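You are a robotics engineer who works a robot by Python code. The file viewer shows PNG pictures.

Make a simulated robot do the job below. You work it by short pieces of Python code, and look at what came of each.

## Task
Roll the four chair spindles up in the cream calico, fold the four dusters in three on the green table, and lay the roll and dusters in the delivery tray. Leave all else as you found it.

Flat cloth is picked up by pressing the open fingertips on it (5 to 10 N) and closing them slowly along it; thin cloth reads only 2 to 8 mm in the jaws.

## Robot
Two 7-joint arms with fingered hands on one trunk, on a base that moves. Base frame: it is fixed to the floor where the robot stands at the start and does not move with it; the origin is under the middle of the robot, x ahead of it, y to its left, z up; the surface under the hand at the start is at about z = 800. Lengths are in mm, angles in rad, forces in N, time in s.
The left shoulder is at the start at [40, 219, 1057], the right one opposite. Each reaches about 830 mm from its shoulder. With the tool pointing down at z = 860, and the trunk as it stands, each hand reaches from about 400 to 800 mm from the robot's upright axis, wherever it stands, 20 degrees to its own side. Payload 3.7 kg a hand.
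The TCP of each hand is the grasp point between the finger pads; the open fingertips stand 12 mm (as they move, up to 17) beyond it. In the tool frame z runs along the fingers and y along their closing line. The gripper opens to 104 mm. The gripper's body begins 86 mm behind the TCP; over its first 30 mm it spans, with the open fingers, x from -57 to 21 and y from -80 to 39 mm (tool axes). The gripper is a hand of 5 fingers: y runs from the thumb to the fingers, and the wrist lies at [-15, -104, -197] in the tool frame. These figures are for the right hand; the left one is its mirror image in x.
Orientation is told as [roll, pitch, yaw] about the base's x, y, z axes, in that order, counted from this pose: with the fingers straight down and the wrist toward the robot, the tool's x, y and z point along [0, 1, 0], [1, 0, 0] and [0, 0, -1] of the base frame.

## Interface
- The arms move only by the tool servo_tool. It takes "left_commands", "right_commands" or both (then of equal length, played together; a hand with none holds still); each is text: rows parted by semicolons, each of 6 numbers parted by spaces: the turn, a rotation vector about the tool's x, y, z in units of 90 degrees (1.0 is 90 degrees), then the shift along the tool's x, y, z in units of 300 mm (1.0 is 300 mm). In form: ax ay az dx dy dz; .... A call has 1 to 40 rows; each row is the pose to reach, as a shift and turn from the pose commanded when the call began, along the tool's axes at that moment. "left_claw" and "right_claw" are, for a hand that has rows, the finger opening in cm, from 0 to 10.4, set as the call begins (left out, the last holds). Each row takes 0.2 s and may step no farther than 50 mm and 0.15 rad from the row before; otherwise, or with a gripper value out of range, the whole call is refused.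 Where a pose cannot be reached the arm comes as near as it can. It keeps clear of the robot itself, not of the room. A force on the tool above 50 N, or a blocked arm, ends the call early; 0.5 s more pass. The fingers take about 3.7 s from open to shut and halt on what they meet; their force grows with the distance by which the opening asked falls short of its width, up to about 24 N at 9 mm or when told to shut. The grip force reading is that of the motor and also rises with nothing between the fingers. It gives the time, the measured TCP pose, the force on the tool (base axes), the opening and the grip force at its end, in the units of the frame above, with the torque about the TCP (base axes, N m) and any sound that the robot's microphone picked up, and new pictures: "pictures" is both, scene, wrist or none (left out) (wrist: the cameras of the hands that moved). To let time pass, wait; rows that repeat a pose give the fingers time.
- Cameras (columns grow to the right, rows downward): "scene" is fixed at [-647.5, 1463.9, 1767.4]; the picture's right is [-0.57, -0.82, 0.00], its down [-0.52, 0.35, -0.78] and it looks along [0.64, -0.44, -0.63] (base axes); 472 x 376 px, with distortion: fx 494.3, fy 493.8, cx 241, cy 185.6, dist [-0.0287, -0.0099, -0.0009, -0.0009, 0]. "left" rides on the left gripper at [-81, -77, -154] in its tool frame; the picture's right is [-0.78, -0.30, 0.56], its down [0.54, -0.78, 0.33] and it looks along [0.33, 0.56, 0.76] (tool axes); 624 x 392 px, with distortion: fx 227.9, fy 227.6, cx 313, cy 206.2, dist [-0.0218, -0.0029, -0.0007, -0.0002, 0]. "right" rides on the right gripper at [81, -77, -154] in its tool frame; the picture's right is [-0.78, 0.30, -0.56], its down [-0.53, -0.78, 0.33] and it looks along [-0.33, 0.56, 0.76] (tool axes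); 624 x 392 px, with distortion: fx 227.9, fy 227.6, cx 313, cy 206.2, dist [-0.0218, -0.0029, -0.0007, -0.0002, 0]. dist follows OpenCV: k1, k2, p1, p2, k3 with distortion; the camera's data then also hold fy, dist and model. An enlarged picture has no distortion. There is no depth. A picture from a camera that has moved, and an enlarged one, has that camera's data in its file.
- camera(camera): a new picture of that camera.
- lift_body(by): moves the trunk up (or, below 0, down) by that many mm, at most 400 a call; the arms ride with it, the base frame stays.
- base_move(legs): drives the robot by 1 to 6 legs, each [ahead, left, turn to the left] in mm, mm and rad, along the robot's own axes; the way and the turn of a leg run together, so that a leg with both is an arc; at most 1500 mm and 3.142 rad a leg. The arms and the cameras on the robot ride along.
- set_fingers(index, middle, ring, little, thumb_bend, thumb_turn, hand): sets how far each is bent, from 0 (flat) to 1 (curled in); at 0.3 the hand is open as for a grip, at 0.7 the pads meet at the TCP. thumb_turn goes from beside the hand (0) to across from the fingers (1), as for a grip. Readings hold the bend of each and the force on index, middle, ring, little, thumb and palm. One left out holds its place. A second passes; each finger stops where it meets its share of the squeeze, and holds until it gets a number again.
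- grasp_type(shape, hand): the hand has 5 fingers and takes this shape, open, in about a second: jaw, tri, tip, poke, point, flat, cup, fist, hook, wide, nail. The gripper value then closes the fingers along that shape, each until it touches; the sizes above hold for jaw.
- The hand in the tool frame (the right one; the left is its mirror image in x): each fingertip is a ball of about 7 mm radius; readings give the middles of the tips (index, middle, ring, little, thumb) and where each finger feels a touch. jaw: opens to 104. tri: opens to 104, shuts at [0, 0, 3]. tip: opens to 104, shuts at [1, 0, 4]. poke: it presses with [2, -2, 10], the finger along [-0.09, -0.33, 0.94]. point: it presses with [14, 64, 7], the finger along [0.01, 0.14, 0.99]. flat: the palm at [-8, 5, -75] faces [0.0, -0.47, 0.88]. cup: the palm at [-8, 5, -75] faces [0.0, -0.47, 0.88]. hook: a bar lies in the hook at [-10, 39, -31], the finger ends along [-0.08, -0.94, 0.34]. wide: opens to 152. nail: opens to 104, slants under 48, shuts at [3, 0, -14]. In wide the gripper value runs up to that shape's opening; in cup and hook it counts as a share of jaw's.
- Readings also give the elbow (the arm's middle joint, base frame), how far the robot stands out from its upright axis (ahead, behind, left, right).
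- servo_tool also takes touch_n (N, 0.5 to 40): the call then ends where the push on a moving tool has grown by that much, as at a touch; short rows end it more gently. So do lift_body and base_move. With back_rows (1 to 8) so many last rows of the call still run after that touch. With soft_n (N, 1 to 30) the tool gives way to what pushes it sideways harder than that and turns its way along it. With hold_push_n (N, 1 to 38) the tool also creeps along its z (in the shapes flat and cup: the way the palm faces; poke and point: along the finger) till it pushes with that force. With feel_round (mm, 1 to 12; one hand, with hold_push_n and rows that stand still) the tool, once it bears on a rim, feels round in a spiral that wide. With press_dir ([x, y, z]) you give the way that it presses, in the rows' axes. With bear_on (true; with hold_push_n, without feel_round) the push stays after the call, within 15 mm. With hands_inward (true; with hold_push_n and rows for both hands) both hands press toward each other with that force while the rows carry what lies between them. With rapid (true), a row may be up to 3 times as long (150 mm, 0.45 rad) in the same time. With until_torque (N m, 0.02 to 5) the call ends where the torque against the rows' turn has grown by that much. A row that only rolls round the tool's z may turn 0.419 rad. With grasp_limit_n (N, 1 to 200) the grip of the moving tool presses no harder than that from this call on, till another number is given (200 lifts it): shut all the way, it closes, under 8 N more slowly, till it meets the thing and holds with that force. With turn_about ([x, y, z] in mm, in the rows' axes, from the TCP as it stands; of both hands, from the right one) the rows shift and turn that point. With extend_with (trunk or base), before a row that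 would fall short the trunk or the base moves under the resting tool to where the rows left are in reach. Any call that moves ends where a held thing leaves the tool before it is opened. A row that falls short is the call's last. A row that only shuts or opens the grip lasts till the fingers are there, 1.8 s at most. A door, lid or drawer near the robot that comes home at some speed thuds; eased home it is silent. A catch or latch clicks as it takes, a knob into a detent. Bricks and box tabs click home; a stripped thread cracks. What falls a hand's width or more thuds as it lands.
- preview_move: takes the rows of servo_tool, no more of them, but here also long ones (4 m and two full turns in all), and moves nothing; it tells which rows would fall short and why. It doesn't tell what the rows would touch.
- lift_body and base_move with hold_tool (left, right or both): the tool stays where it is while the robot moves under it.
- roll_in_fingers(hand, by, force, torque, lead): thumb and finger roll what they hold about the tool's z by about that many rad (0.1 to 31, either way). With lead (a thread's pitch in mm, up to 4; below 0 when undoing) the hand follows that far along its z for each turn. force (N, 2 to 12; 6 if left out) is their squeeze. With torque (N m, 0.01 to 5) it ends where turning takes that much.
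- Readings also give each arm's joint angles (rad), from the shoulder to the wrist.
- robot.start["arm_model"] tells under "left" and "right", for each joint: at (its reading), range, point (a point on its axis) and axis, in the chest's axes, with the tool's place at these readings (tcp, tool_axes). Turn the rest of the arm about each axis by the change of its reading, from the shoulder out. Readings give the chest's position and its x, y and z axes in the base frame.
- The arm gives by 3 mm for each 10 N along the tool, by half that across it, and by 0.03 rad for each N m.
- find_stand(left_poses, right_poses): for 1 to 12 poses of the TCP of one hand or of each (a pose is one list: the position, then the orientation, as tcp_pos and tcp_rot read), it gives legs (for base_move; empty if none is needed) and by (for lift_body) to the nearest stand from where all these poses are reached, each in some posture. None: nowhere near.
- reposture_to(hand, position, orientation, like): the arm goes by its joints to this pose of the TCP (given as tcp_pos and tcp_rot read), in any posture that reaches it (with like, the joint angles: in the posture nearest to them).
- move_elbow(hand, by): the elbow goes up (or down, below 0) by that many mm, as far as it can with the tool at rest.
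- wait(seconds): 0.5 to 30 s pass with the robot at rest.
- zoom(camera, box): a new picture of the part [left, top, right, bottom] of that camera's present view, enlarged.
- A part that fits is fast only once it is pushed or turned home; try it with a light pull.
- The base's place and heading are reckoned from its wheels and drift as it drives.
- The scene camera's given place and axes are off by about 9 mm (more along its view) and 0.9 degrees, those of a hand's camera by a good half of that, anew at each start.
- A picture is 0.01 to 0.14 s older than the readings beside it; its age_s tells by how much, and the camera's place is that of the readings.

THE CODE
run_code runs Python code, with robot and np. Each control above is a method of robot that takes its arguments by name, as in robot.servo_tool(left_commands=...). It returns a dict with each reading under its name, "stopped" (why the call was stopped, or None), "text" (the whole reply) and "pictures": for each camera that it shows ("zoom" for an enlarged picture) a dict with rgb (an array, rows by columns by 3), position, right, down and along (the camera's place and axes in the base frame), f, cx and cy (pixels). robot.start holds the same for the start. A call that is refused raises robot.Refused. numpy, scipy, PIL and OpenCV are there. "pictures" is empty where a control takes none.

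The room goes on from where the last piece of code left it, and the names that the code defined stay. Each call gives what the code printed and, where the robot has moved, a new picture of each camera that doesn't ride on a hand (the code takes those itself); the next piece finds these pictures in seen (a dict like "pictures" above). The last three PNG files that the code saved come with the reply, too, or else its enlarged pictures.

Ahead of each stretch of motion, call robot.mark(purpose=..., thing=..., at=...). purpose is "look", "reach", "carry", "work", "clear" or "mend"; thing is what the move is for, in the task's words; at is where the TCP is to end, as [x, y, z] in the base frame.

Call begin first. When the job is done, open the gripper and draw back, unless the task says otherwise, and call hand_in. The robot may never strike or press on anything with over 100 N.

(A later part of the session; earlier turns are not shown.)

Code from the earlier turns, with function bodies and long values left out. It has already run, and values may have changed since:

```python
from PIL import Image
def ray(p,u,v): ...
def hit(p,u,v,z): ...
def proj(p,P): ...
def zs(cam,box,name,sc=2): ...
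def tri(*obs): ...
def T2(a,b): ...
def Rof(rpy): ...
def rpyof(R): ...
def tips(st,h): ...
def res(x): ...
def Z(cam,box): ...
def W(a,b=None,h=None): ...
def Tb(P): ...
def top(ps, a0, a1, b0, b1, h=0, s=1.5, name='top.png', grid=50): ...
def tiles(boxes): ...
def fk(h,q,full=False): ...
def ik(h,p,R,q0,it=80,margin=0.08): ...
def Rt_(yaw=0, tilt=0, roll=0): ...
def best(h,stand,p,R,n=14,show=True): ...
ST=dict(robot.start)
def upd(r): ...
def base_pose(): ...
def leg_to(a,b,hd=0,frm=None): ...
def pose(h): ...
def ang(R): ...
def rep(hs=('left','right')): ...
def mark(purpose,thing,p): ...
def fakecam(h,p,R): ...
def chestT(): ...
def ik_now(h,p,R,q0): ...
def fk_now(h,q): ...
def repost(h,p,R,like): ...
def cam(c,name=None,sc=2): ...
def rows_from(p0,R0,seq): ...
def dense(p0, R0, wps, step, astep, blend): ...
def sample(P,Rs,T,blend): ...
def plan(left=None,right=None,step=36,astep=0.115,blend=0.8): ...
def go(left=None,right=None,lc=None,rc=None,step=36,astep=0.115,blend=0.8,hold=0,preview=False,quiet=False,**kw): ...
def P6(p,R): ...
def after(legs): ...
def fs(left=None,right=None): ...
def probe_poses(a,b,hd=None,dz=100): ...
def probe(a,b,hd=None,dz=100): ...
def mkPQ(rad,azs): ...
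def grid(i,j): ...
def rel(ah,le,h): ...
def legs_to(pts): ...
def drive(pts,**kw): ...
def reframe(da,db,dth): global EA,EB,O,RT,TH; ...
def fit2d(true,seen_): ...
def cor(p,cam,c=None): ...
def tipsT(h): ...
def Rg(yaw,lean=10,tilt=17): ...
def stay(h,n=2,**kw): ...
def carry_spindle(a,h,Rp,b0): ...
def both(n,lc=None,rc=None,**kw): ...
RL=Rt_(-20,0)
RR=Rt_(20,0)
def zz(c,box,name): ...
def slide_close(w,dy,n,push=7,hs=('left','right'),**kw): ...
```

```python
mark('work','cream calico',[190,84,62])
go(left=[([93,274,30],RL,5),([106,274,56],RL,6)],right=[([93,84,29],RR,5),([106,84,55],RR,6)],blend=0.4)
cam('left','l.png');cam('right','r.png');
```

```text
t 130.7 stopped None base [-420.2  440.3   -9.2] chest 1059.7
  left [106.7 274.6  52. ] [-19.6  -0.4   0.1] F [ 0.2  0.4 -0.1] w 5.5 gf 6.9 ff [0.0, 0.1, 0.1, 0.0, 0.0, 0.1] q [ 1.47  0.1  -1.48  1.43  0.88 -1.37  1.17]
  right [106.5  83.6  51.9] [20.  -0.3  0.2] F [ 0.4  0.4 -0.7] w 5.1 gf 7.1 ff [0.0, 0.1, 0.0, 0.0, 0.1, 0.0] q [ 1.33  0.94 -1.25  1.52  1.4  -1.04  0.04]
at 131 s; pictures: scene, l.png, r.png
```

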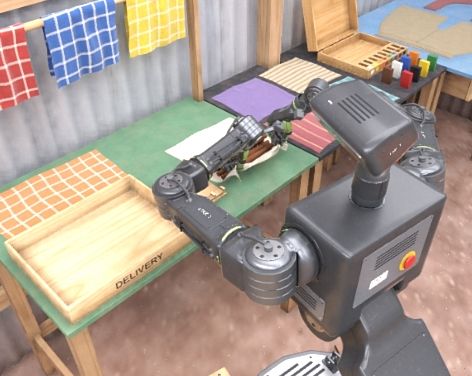

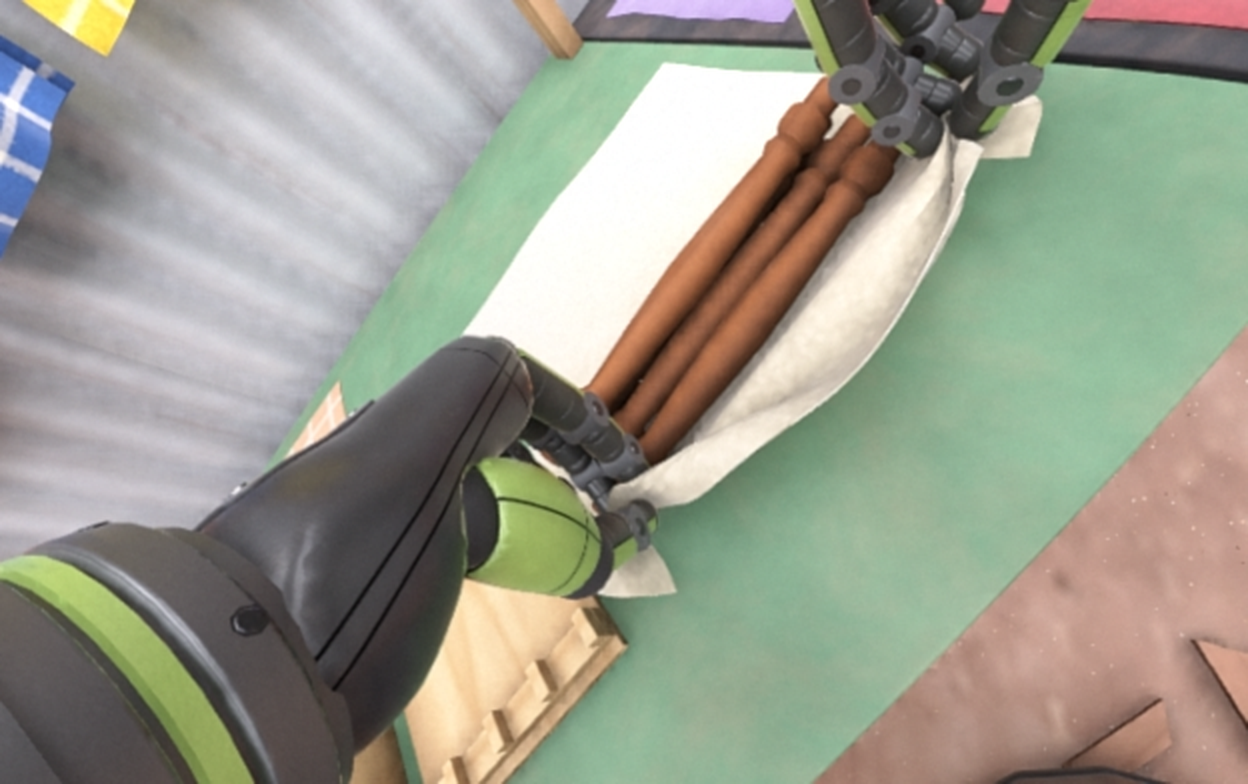

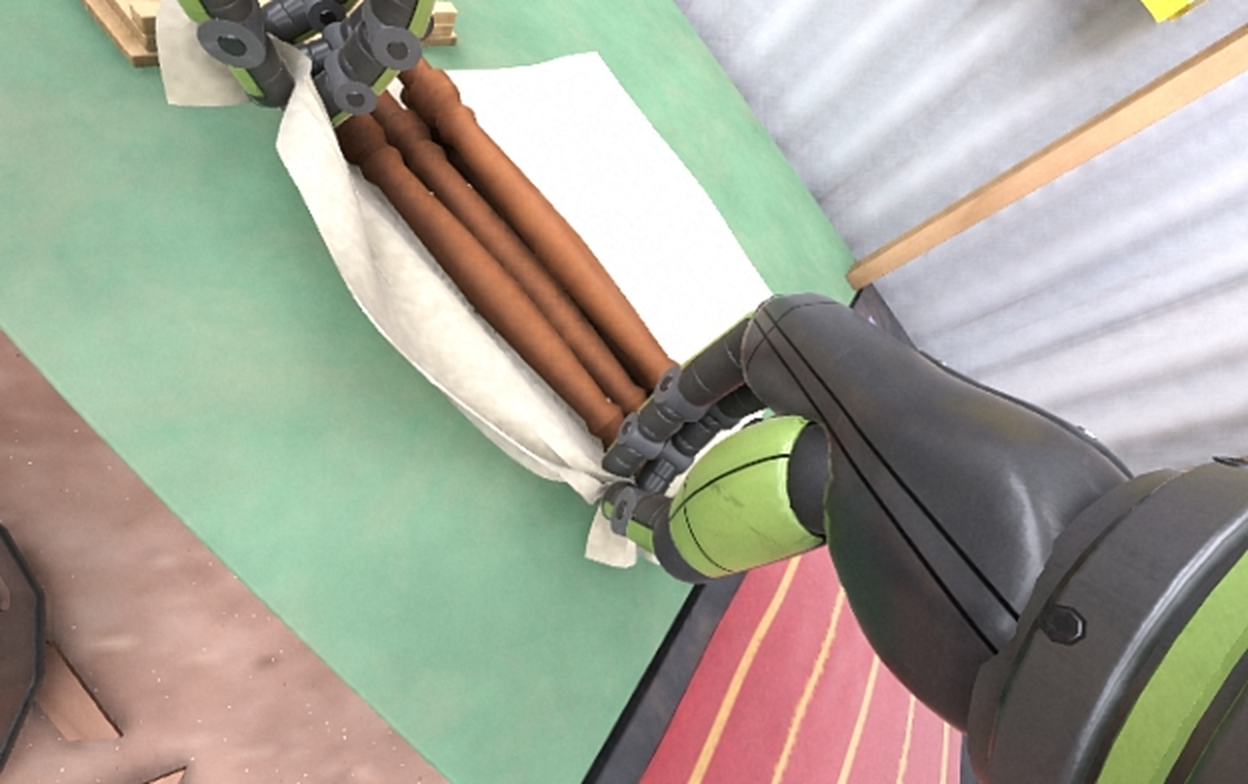

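```python
S=dict(left=[([85,276,42],RL,6),([22,276,36],RL,7)],right=[([85,82,42],RR,6),([22,82,36],RR,7)],blend=0.8)
t=go(**S,preview=True)
if 'every row' in t: go(**S)
La=cam('left','l.png');cam('right','r.png');top([La],0,420,0,380,12,2.2,'a.png',20);
```

```text
15 rows; every row is in reach
left fingertips at the last pose, as now bent (base frame): [[273.0, 771.0, 831.0], [275.0, 787.0, 831.0], [275.0, 805.0, 834.0], [280.0, 819.0, 846.0], [260.0, 779.0, 833.0]]
right fingertips at the last pose, as now bent (base frame): [[304.0, 595.0, 831.0], [312.0, 580.0, 831.0], [318.0, 564.0, 833.0], [327.0, 553.0, 846.0], [295.0, 583.0, 833.0]]
t 134.4 stopped None base [-420.1  440.3   -9.2] chest 1058.4
  left [ 21.7 275.3  35.9] [-20.1   0.1  -0.2] F [ 0.4 -0.4 -0.1] w 5.5 gf 7.1 ff [0.1, 0.0, 0.0, 0.0, 0.1, 0.0] q [ 1.44  0.12 -1.52  1.73  0.81 -1.51  1.42]
  right [21.9 82.  35.9] [19.9 -0.2  0.1] F [ 0.3  0.6 -0.3] w 5.1 gf 6.4 ff [0.0, 0.0, 0.0, 0.1, 0.0, 0.1] q [ 1.23  1.19 -1.23  1.87  1.35 -0.99  0.17]
at 135 s; pictures: scene, l.png, r.png, a.png
```

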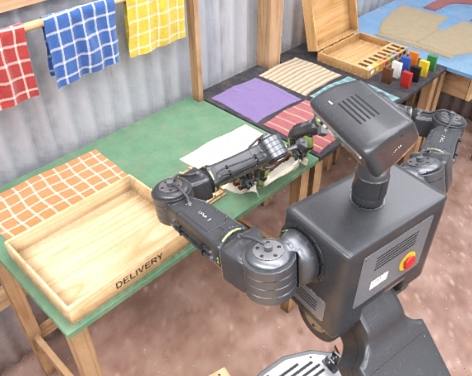

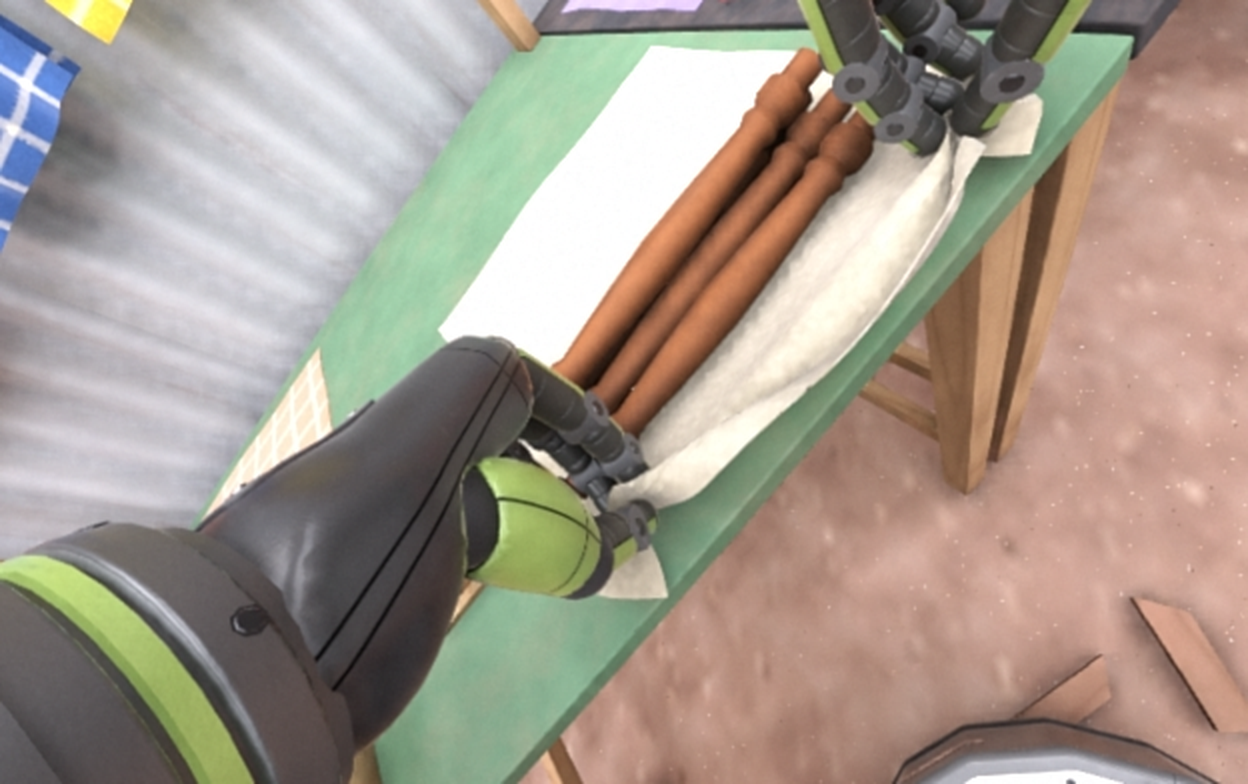

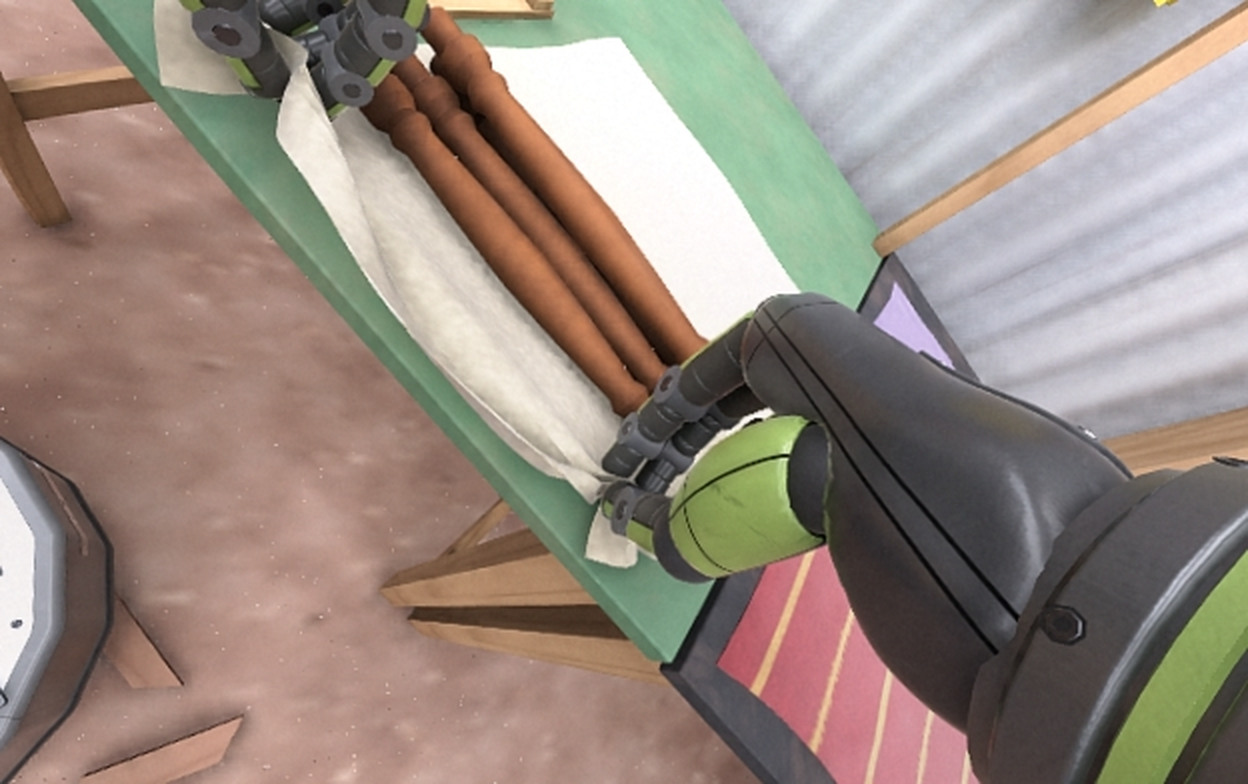

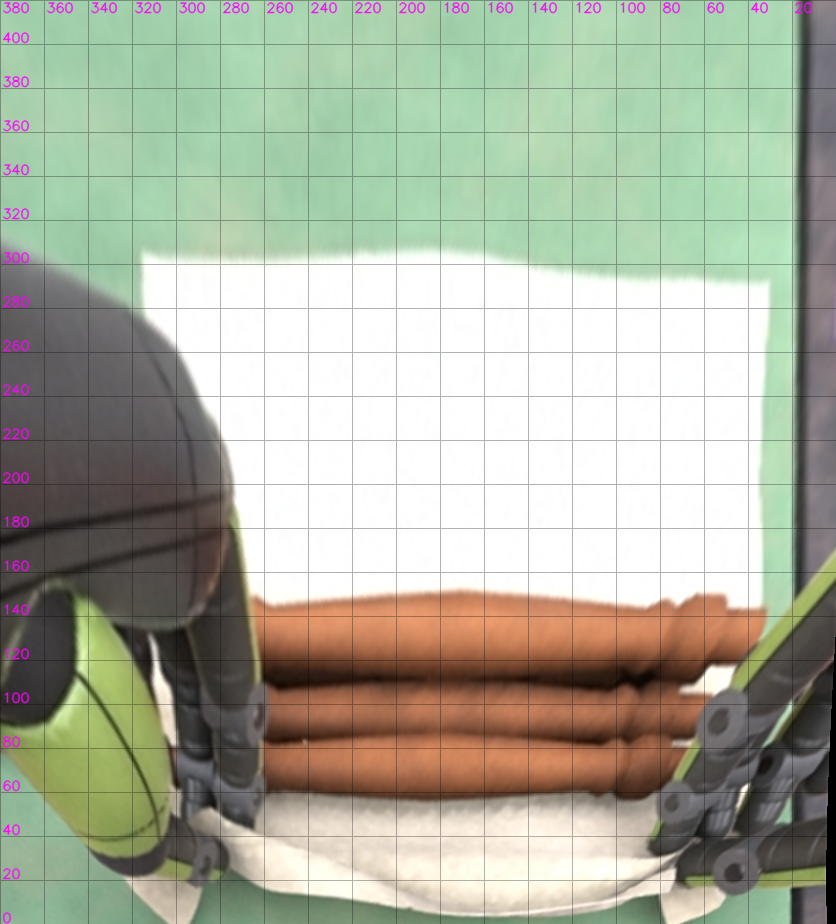

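```python
mark('work','cream calico',[122,82,66])
go(left=[([42,276,60],RL,7),([72,276,71],RL,6),([122,276,66],RL,6)],right=[([42,82,60],RR,7),([72,82,71],RR,6),([122,82,66],RR,6)],blend=1)
La=cam('left','l.png');cam('right','r.png');z=Z('scene',[195,125,305,213]);Image.fromarray(z['rgb']).resize((944,752),Image.LANCZOS).save('a.png')
```

```text
t 139.7 stopped None base [-420.2  440.3   -9.2] chest 1062.6
  left [121.2 276.1  66.8] [-20.2   0.3   0.3] F [ 0.   0.1 -0.3] w 5.5 gf 7.1 ff [0.0, 0.0, 0.0, 0.0, 0.0, 0.0] q [ 1.49  0.1  -1.47  1.39  0.89 -1.35  1.12]
  right [121.9  82.7  66.2] [19.9 -0.  -0.2] F [-0.2  0.4 -0.4] w 3.0 gf 6.9 ff [0.0, 0.0, 0.0, 0.1, 0.0, 0.0] q [ 1.34  0.9  -1.22  1.45  1.4  -1.08  0.01]
at 140 s; pictures: scene, l.png, r.png, a.png
```

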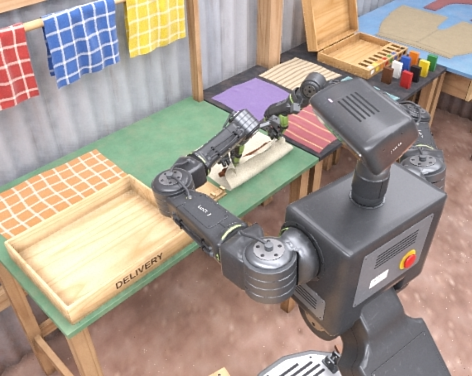

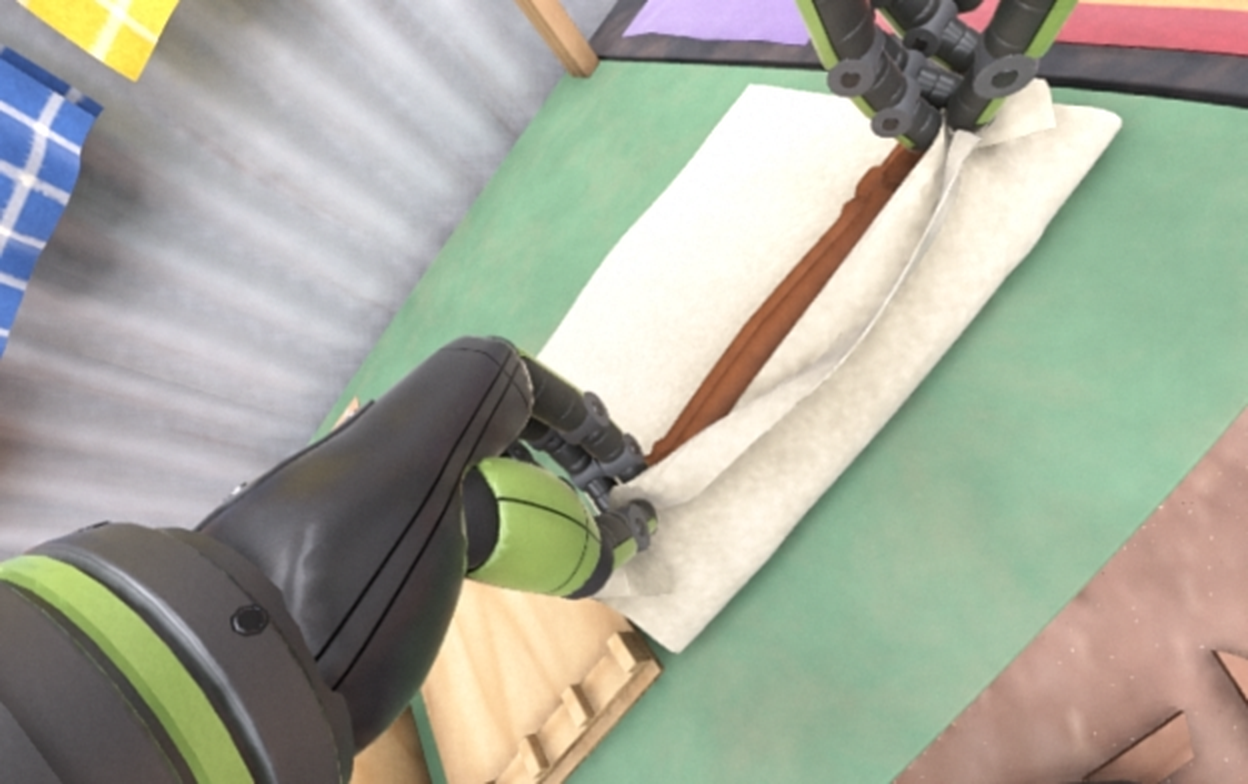

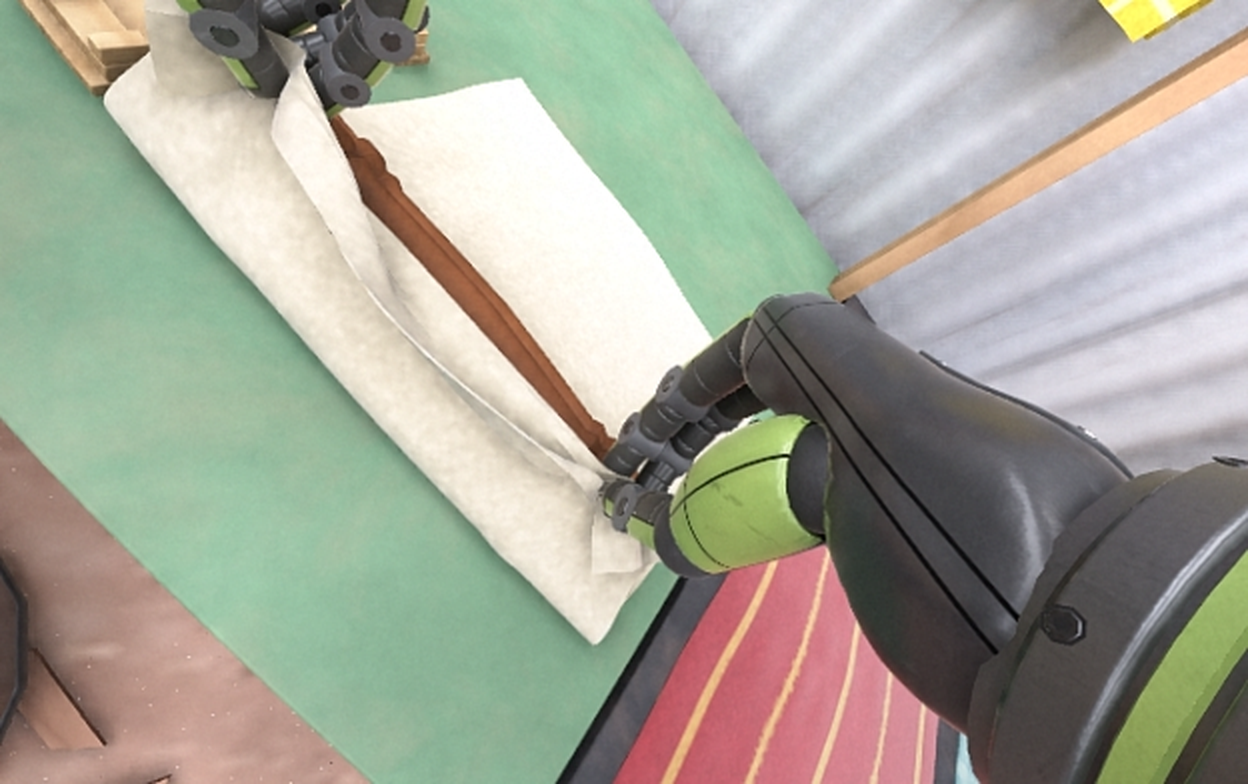

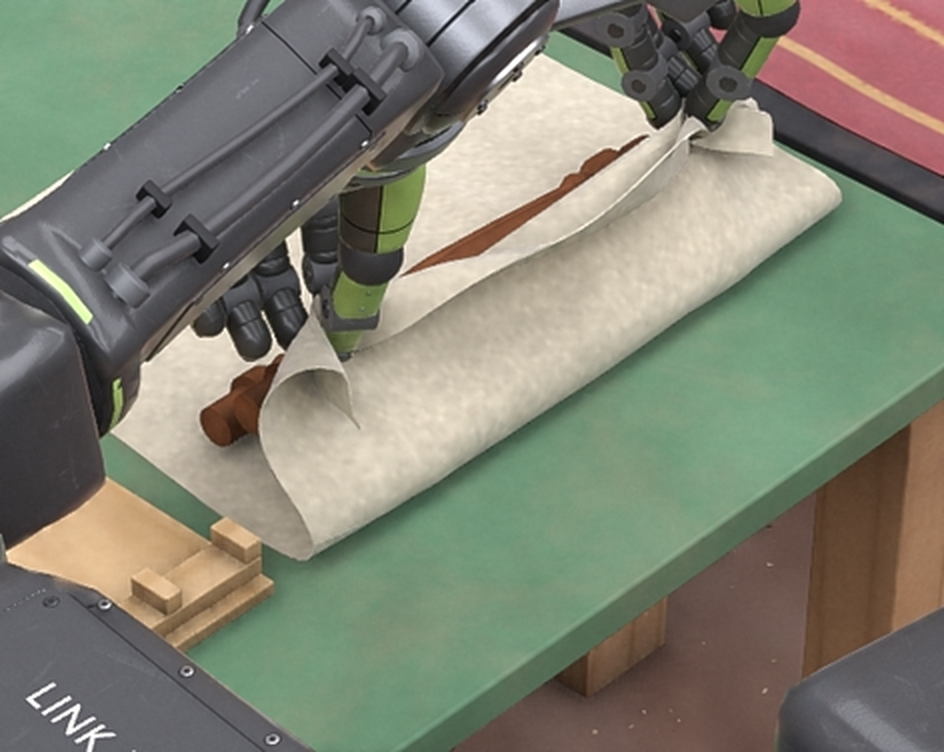

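```python
top([La],20,260,0,380,12,3,'a.png',20);top([La],20,260,0,380,33,3,'b.png',20);top([z],20,260,0,380,12,3,'c.png',20);print(Tb(La['position']))
```

```text
[ 20.02606248 225.48715315 219.29749226]
at 140 s; pictures: a.png, b.png, c.png
```

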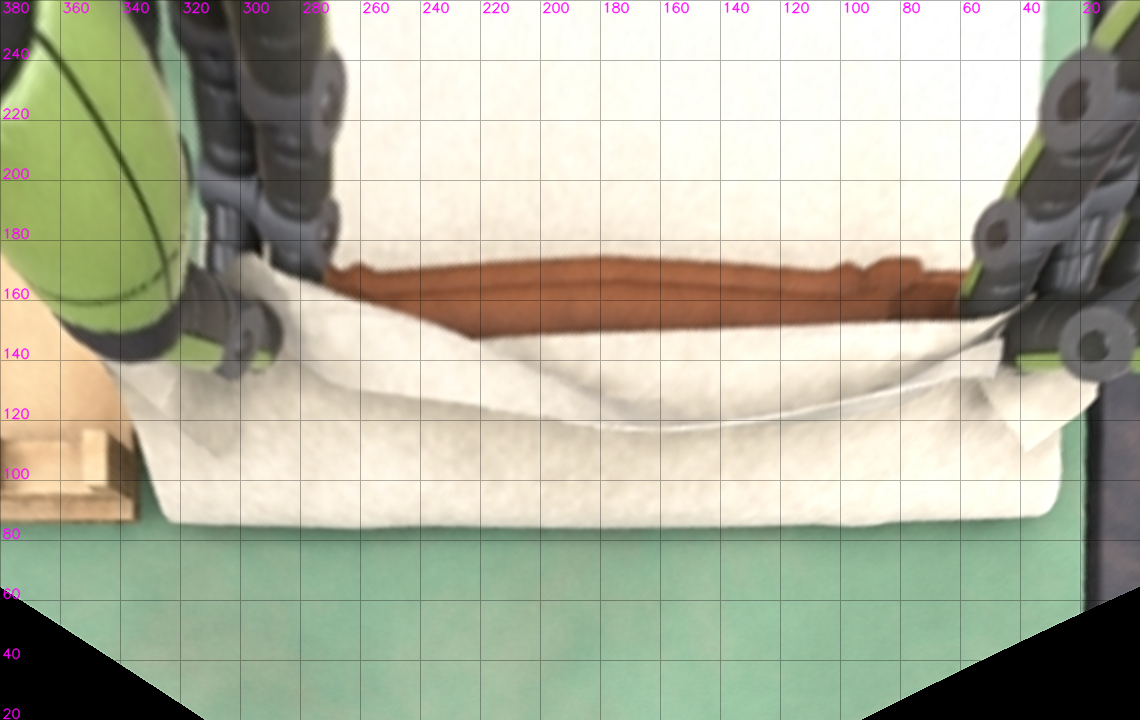

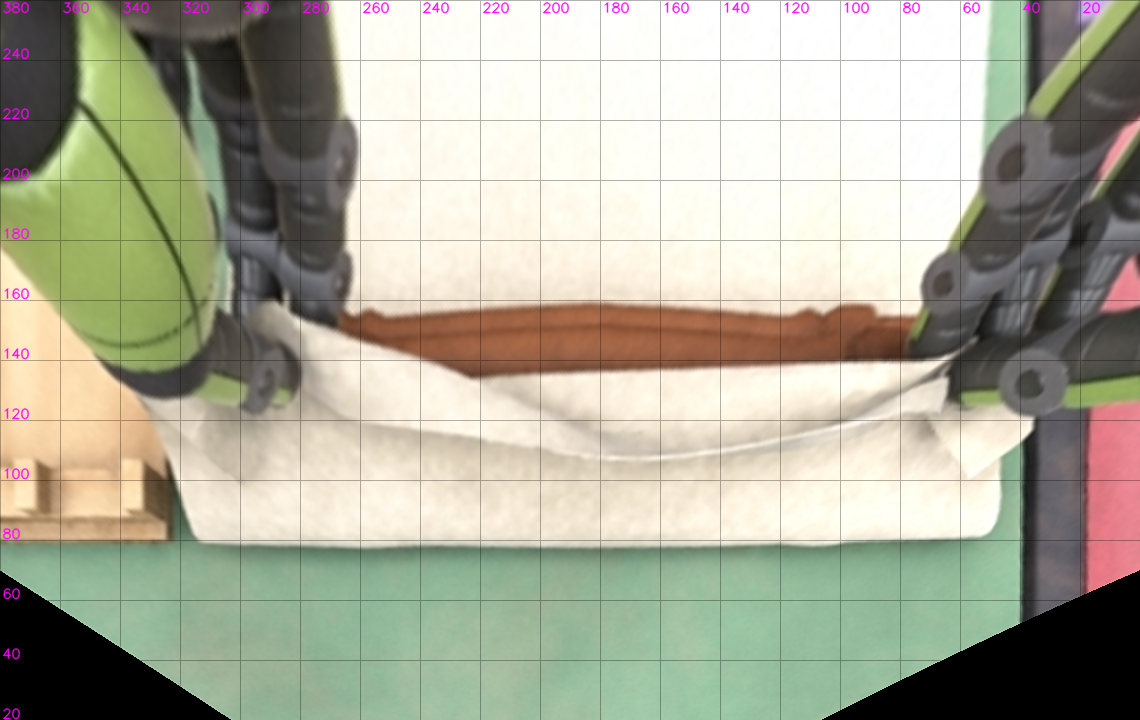

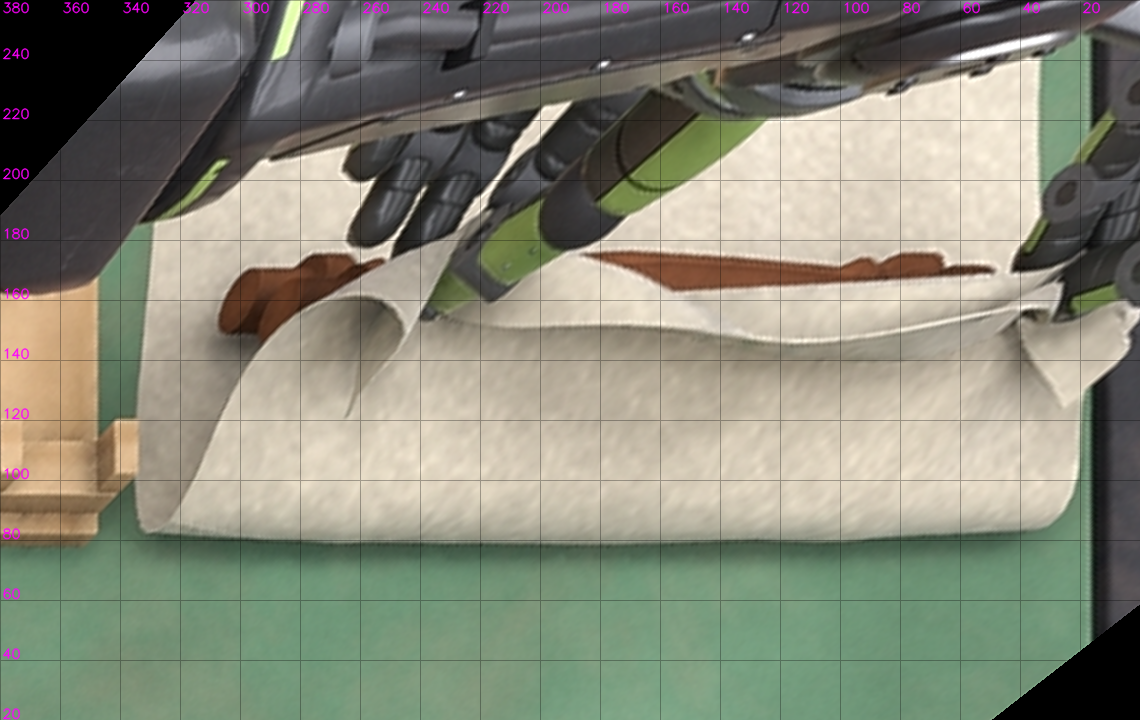

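```python
RL2=Rt_(-15,-14);RR2=Rt_(15,-14)
mark('work','cream calico',[158,82,54])
go(left=[([158,276,54],RL2,6)],right=[([158,82,54],RR2,6)],blend=0.6,astep=0.05)
La=cam('left','l.png');z=Z('scene',[195,125,305,213]);Image.fromarray(z['rgb']).resize((944,752),Image.LANCZOS).save('a.png');top([La],20,260,0,380,12,3,'b.png',20);
```

```text
t 141.7 stopped None base [-420.2  440.3   -9.2] chest 1059.9
  left [157.7 276.3  53.5] [-14.9 -14.2  -0.2] F [ 0.1  0.2 -0.3] w 5.5 gf 7.2 ff [0.1, 0.1, 0.0, 0.1, 0.0, 0.1] q [ 1.54 -0.08 -1.47  0.84  1.19 -1.36  0.85]
  right [158.1  81.8  54.1] [ 15.1 -13.8  -0.1] F [ 0.3  0.9 -0.5] w 3.0 gf 6.8 ff [0.0, 0.0, 0.1, 0.1, 0.0, 0.1] q [ 1.47  0.61 -1.32  1.02  1.41 -1.29 -0.04]
at 142 s; pictures: scene, l.png, a.png, b.png
```

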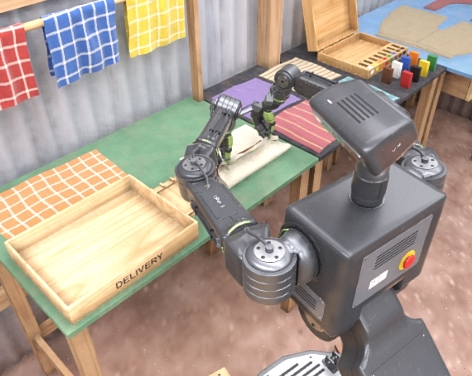

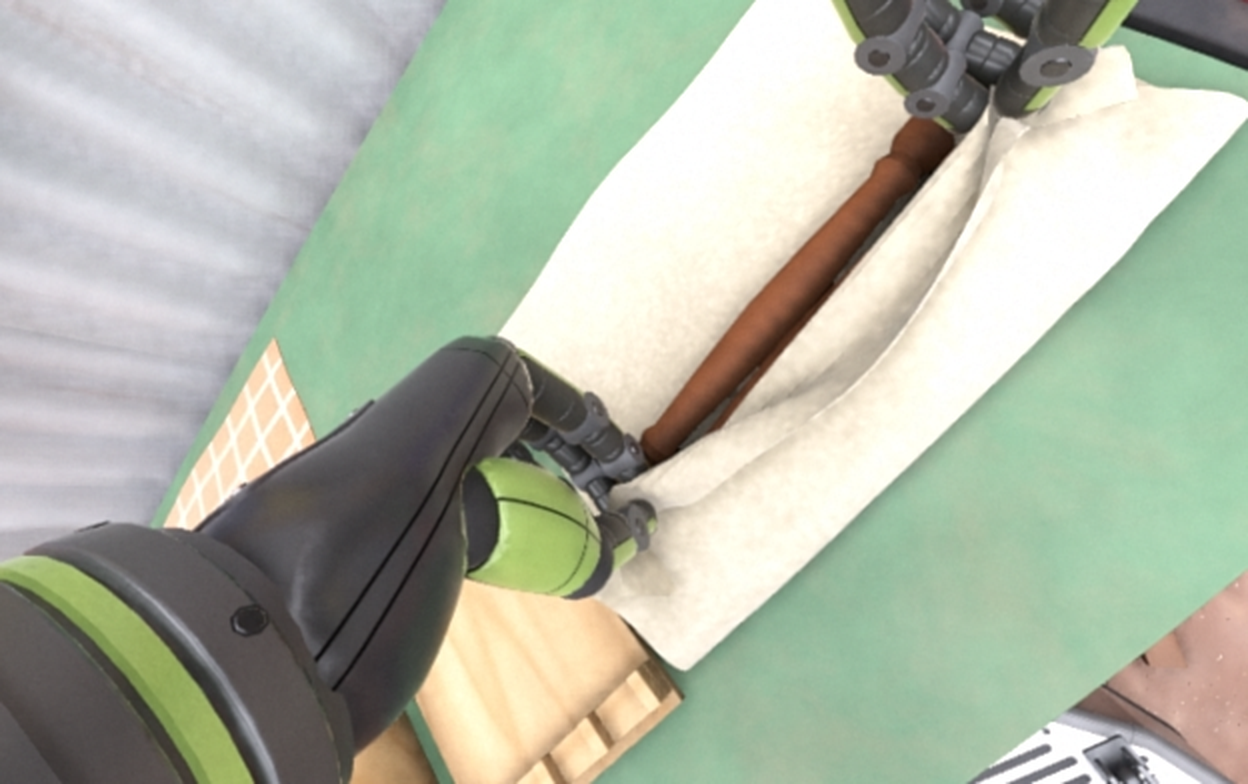

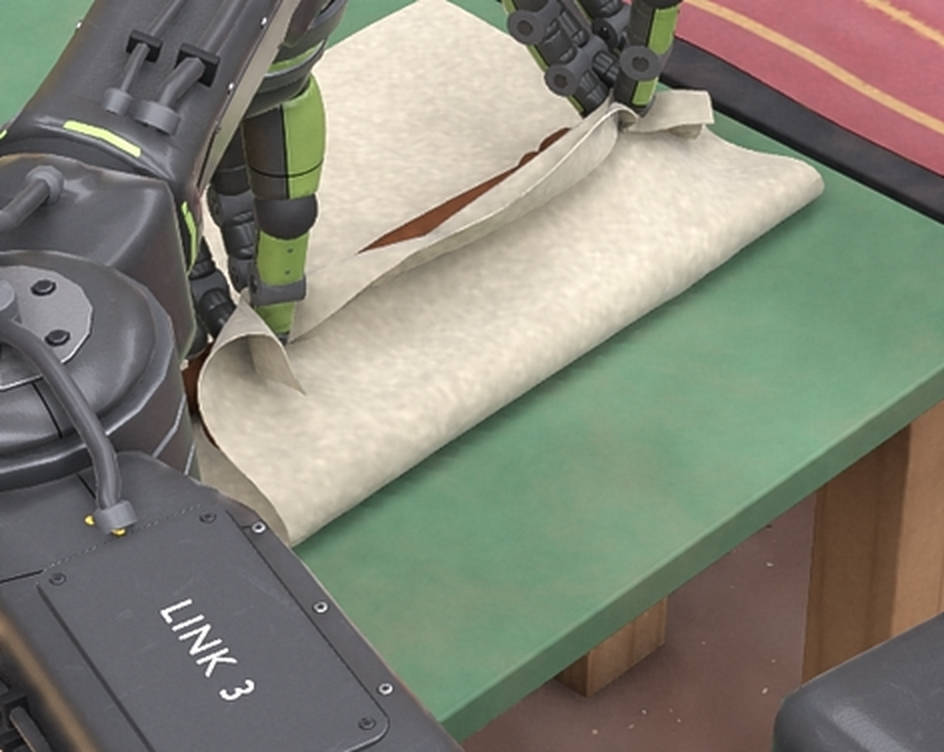

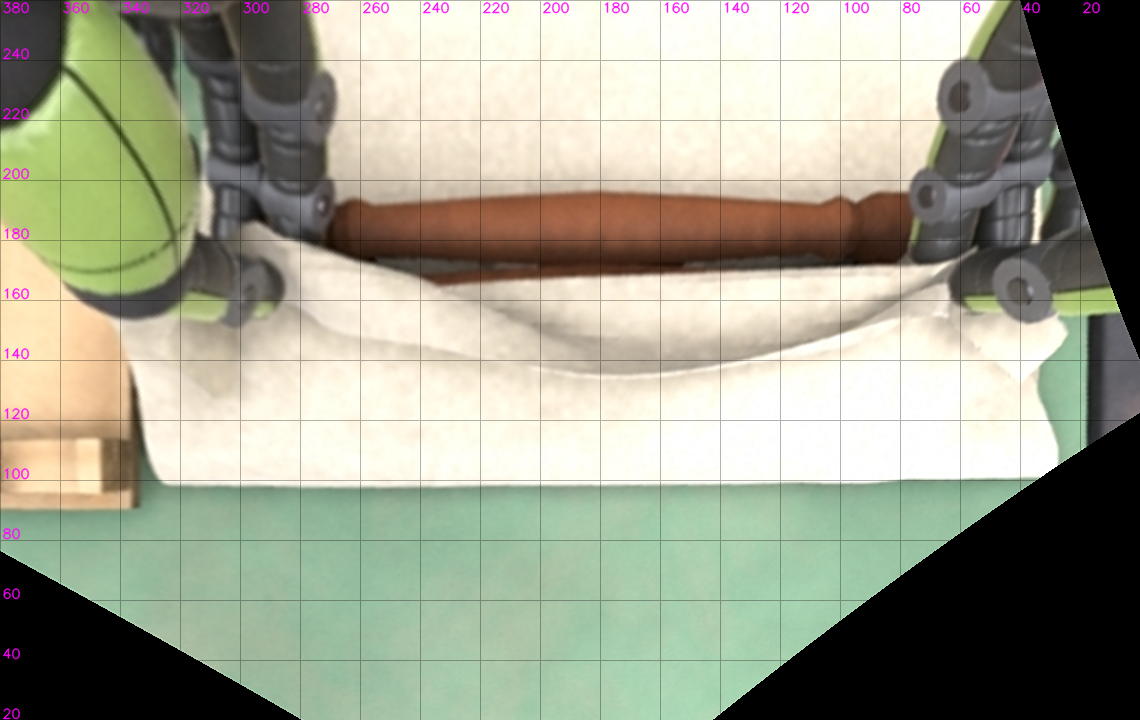

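```python
RL2=Rt_(-15,-10);RR2=Rt_(15,-10)
mark('work','cream calico',[182,82,42])
go(left=[([180,276,42],RL2,5)],right=[([180,82,42],RR2,5)],blend=0.6,astep=0.05,touch_n=6)
mark('clear','cream calico',[195,82,65])
go(left=[([194,272,42],RL2,3),([196,272,66],Rt_(-15,-4),6)],right=[([194,86,42],RR2,3),([196,86,66],Rt_(15,-4),6)],lc=45,rc=45,blend=0.6,astep=0.05)
La=cam('left','l.png');z=Z('scene',[195,125,305,213]);Image.fromarray(z['rgb']).resize((944,752),Image.LANCZOS).save('a.png');top([La],60,340,0,380,12,3,'b.png',20);
```

```text
t 143.8 stopped None base [-420.2  440.3   -9.2] chest 1059.9
  left [180.7 276.5  42.2] [-14.7 -10.2   0. ] F [-0.3  0.2 -0.3] w 5.5 gf 6.7 ff [0.1, 0.0, 0.0, 0.0, 0.0, 0.0] q [ 1.52 -0.09 -1.49  0.8   1.13 -1.27  0.83]
  right [180.2  82.8  41.5] [ 15.2 -10.3   0.2] F [-0.   0.5 -0.4] w 3.0 gf 6.9 ff [0.0, 0.1, 0.0, 0.1, 0.0, 0.0] q [ 1.44  0.58 -1.3   0.94  1.41 -1.2  -0.1 ]
t 147.2 stopped None base [-420.2  440.3   -9.2] chest 1059.9
  left [195.9 271.3  66.4] [-15.3  -3.7  -0.1] F [0.2 0.1 0. ] w 45.0 gf 0.0 ff [0.0, 0.1, 0.0, 0.1, 0.0, 0.0] q [ 1.55 -0.06 -1.49  0.86  1.06 -1.23  0.89]
  right [195.4  85.7  67.4] [15.  -3.7  0. ] F [ 0.2  0.5 -0.6] w 42.9 gf 0.1 ff [0.0, 0.1, 0.0, 0.0, 0.1, 0.0] q [ 1.44  0.61 -1.25  1.    1.39 -1.13 -0.08]
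at 147 s; pictures: scene, l.png, a.png, b.png
```

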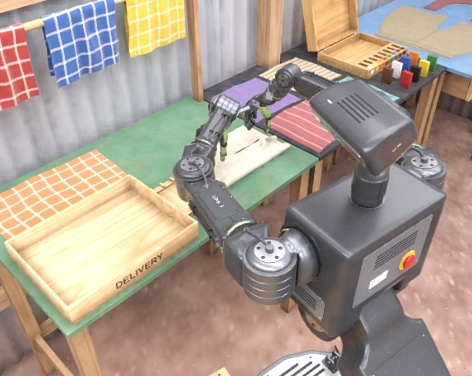

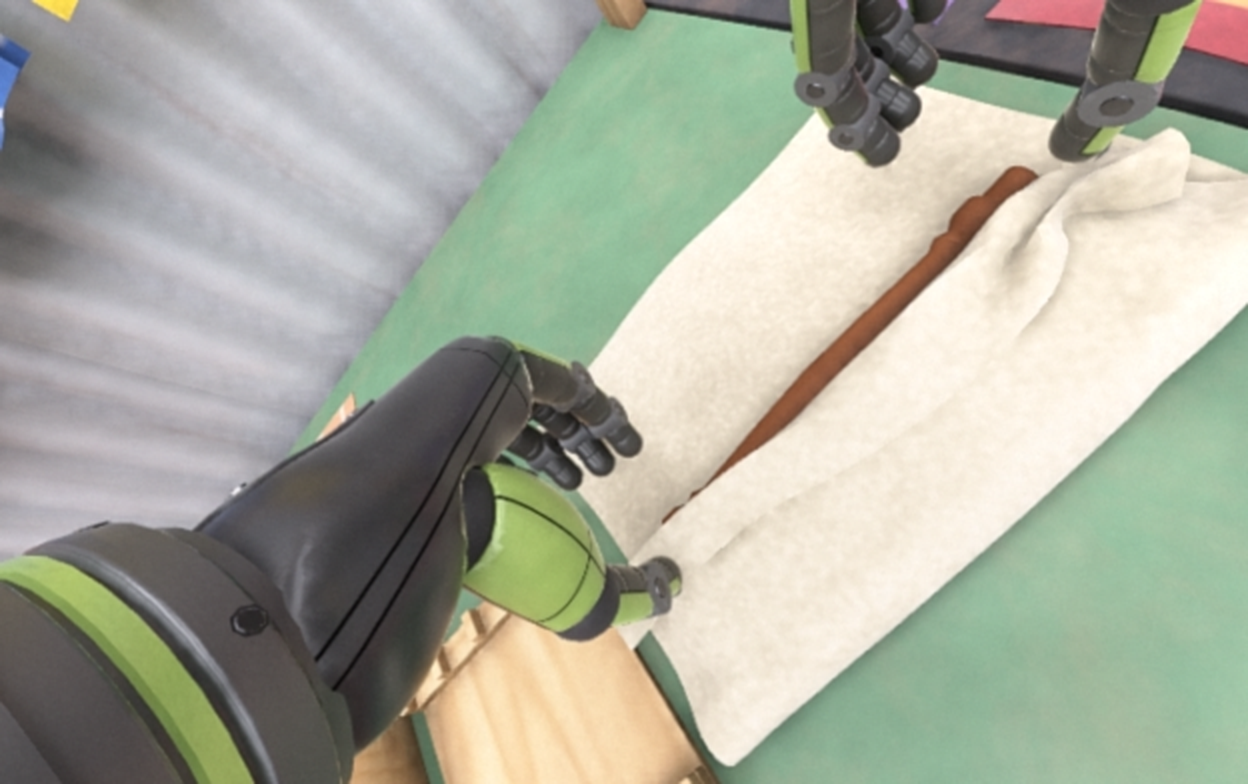

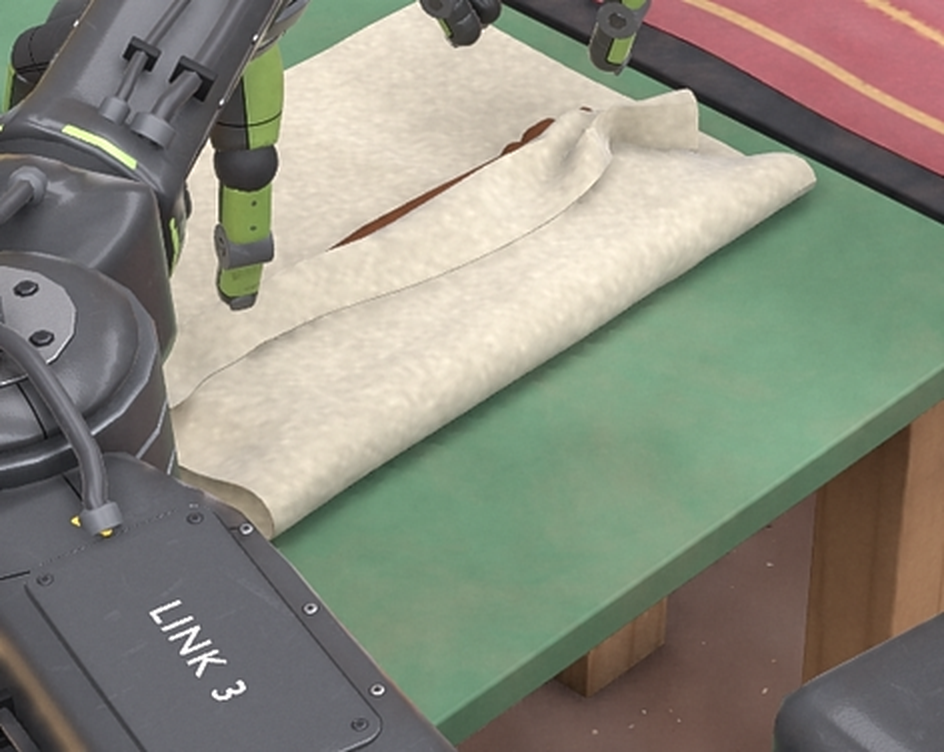

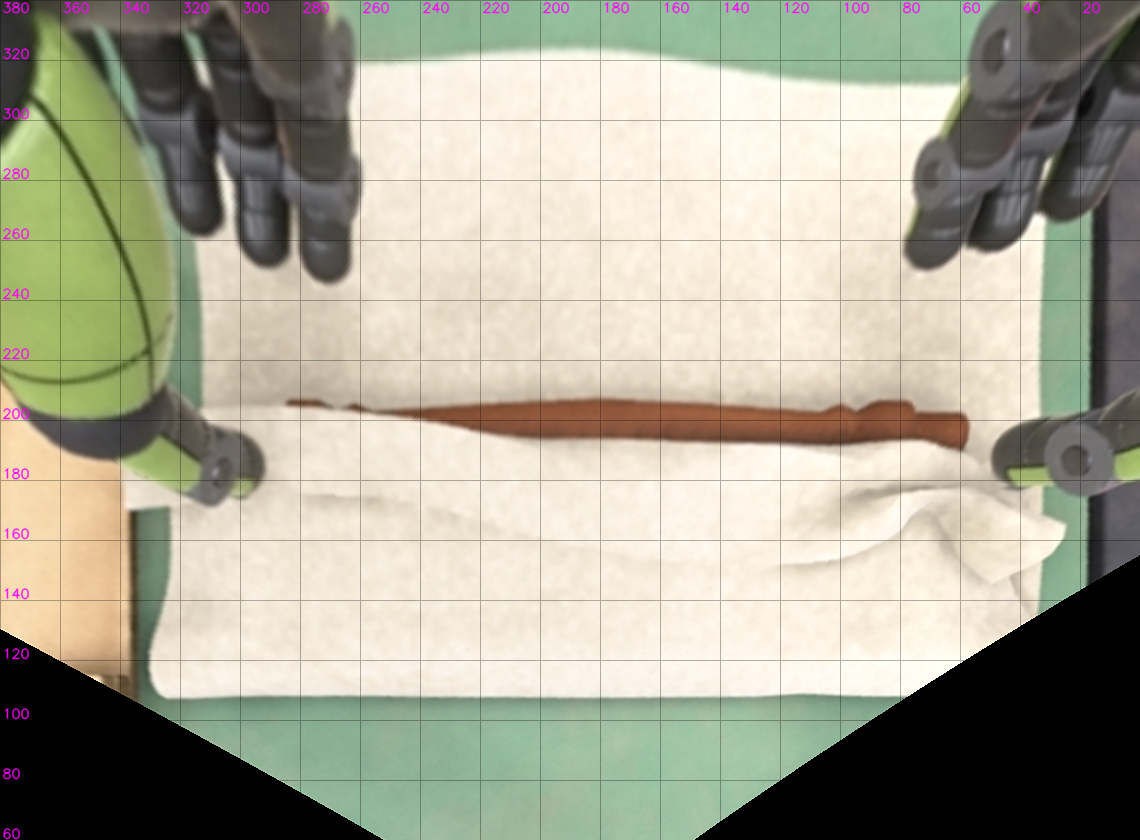

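```python
RL=Rt_(-12,0);RR=Rt_(12,0)
mark('work','calico roll',[153,90,15])
go(left=[([165,272,62],RL,4),([153.5,272,52],RL,3)],right=[([165,90,62],RR,4),([153.5,90,52],RR,3)],lc=104,rc=104,blend=0.6,grasp_limit_n=200)
print(tipsT('left').round(1),tipsT('right').round(1))
r=go(left=[([153.5,272,15.5],RL,5)],right=[([153.5,90,14.5],RR,5)],blend=0.4,touch_n=6)
cam('left','l.png');cam('right','r.png');
```

```text
t 150.4 stopped None base [-420.2  440.3   -9.2] chest 1060.4
  left [153.3 272.7  52. ] [-12.2  -0.4   0.3] F [0.1 0.1 0. ] w 102.8 gf 0.0 ff [0.0, 0.1, 0.0, 0.0, 0.0, 0.0] q [ 1.54  0.03 -1.57  1.19  0.95 -1.3   1.19]
  right [153.4  89.9  51.1] [11.8 -0.  -0.3] F [ 0.3  0.4 -0.2] w 96.9 gf 0.0 ff [0.0, 0.0, 0.1, 0.1, 0.0, 0.0] q [ 1.37  0.8  -1.29  1.36  1.29 -1.04  0.19]
[[206.5 255.   47.5]
 [212.3 271.2  47.5]
 [218.3 287.8  51.1]
 [218.9 302.4  70.3]
 [ 95.7 285.4  50.2]] [[208.8 107.4  47.9]
 [213.4  91.5  47.3]
 [216.8  74.4  49.8]
 [217.7  60.5  69.7]
 [ 94.8  77.6  49.1]]
t 152.9 stopped None base [-420.2  440.3   -9.2] chest 1060.4
  left [153.8 272.4  15.1] [-11.7  -0.    0. ] F [ 0.5 -0.1  0.3] w 101.3 gf 0.1 ff [0.2, 0.0, 0.1, 0.0, 0.1, 0.1] q [ 1.48  0.02 -1.59  1.18  0.88 -1.25  1.23]
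  right [153.7  90.   14.4] [11.8 -0.3  0.2] F [-0.1  0.1 -0.2] w 96.9 gf 0.2 ff [0.1, 0.0, 0.0, 0.1, 0.1, 0.0] q [ 1.3   0.79 -1.3   1.34  1.27 -0.98  0.18]
at 154 s; pictures: scene, l.png, r.png
```

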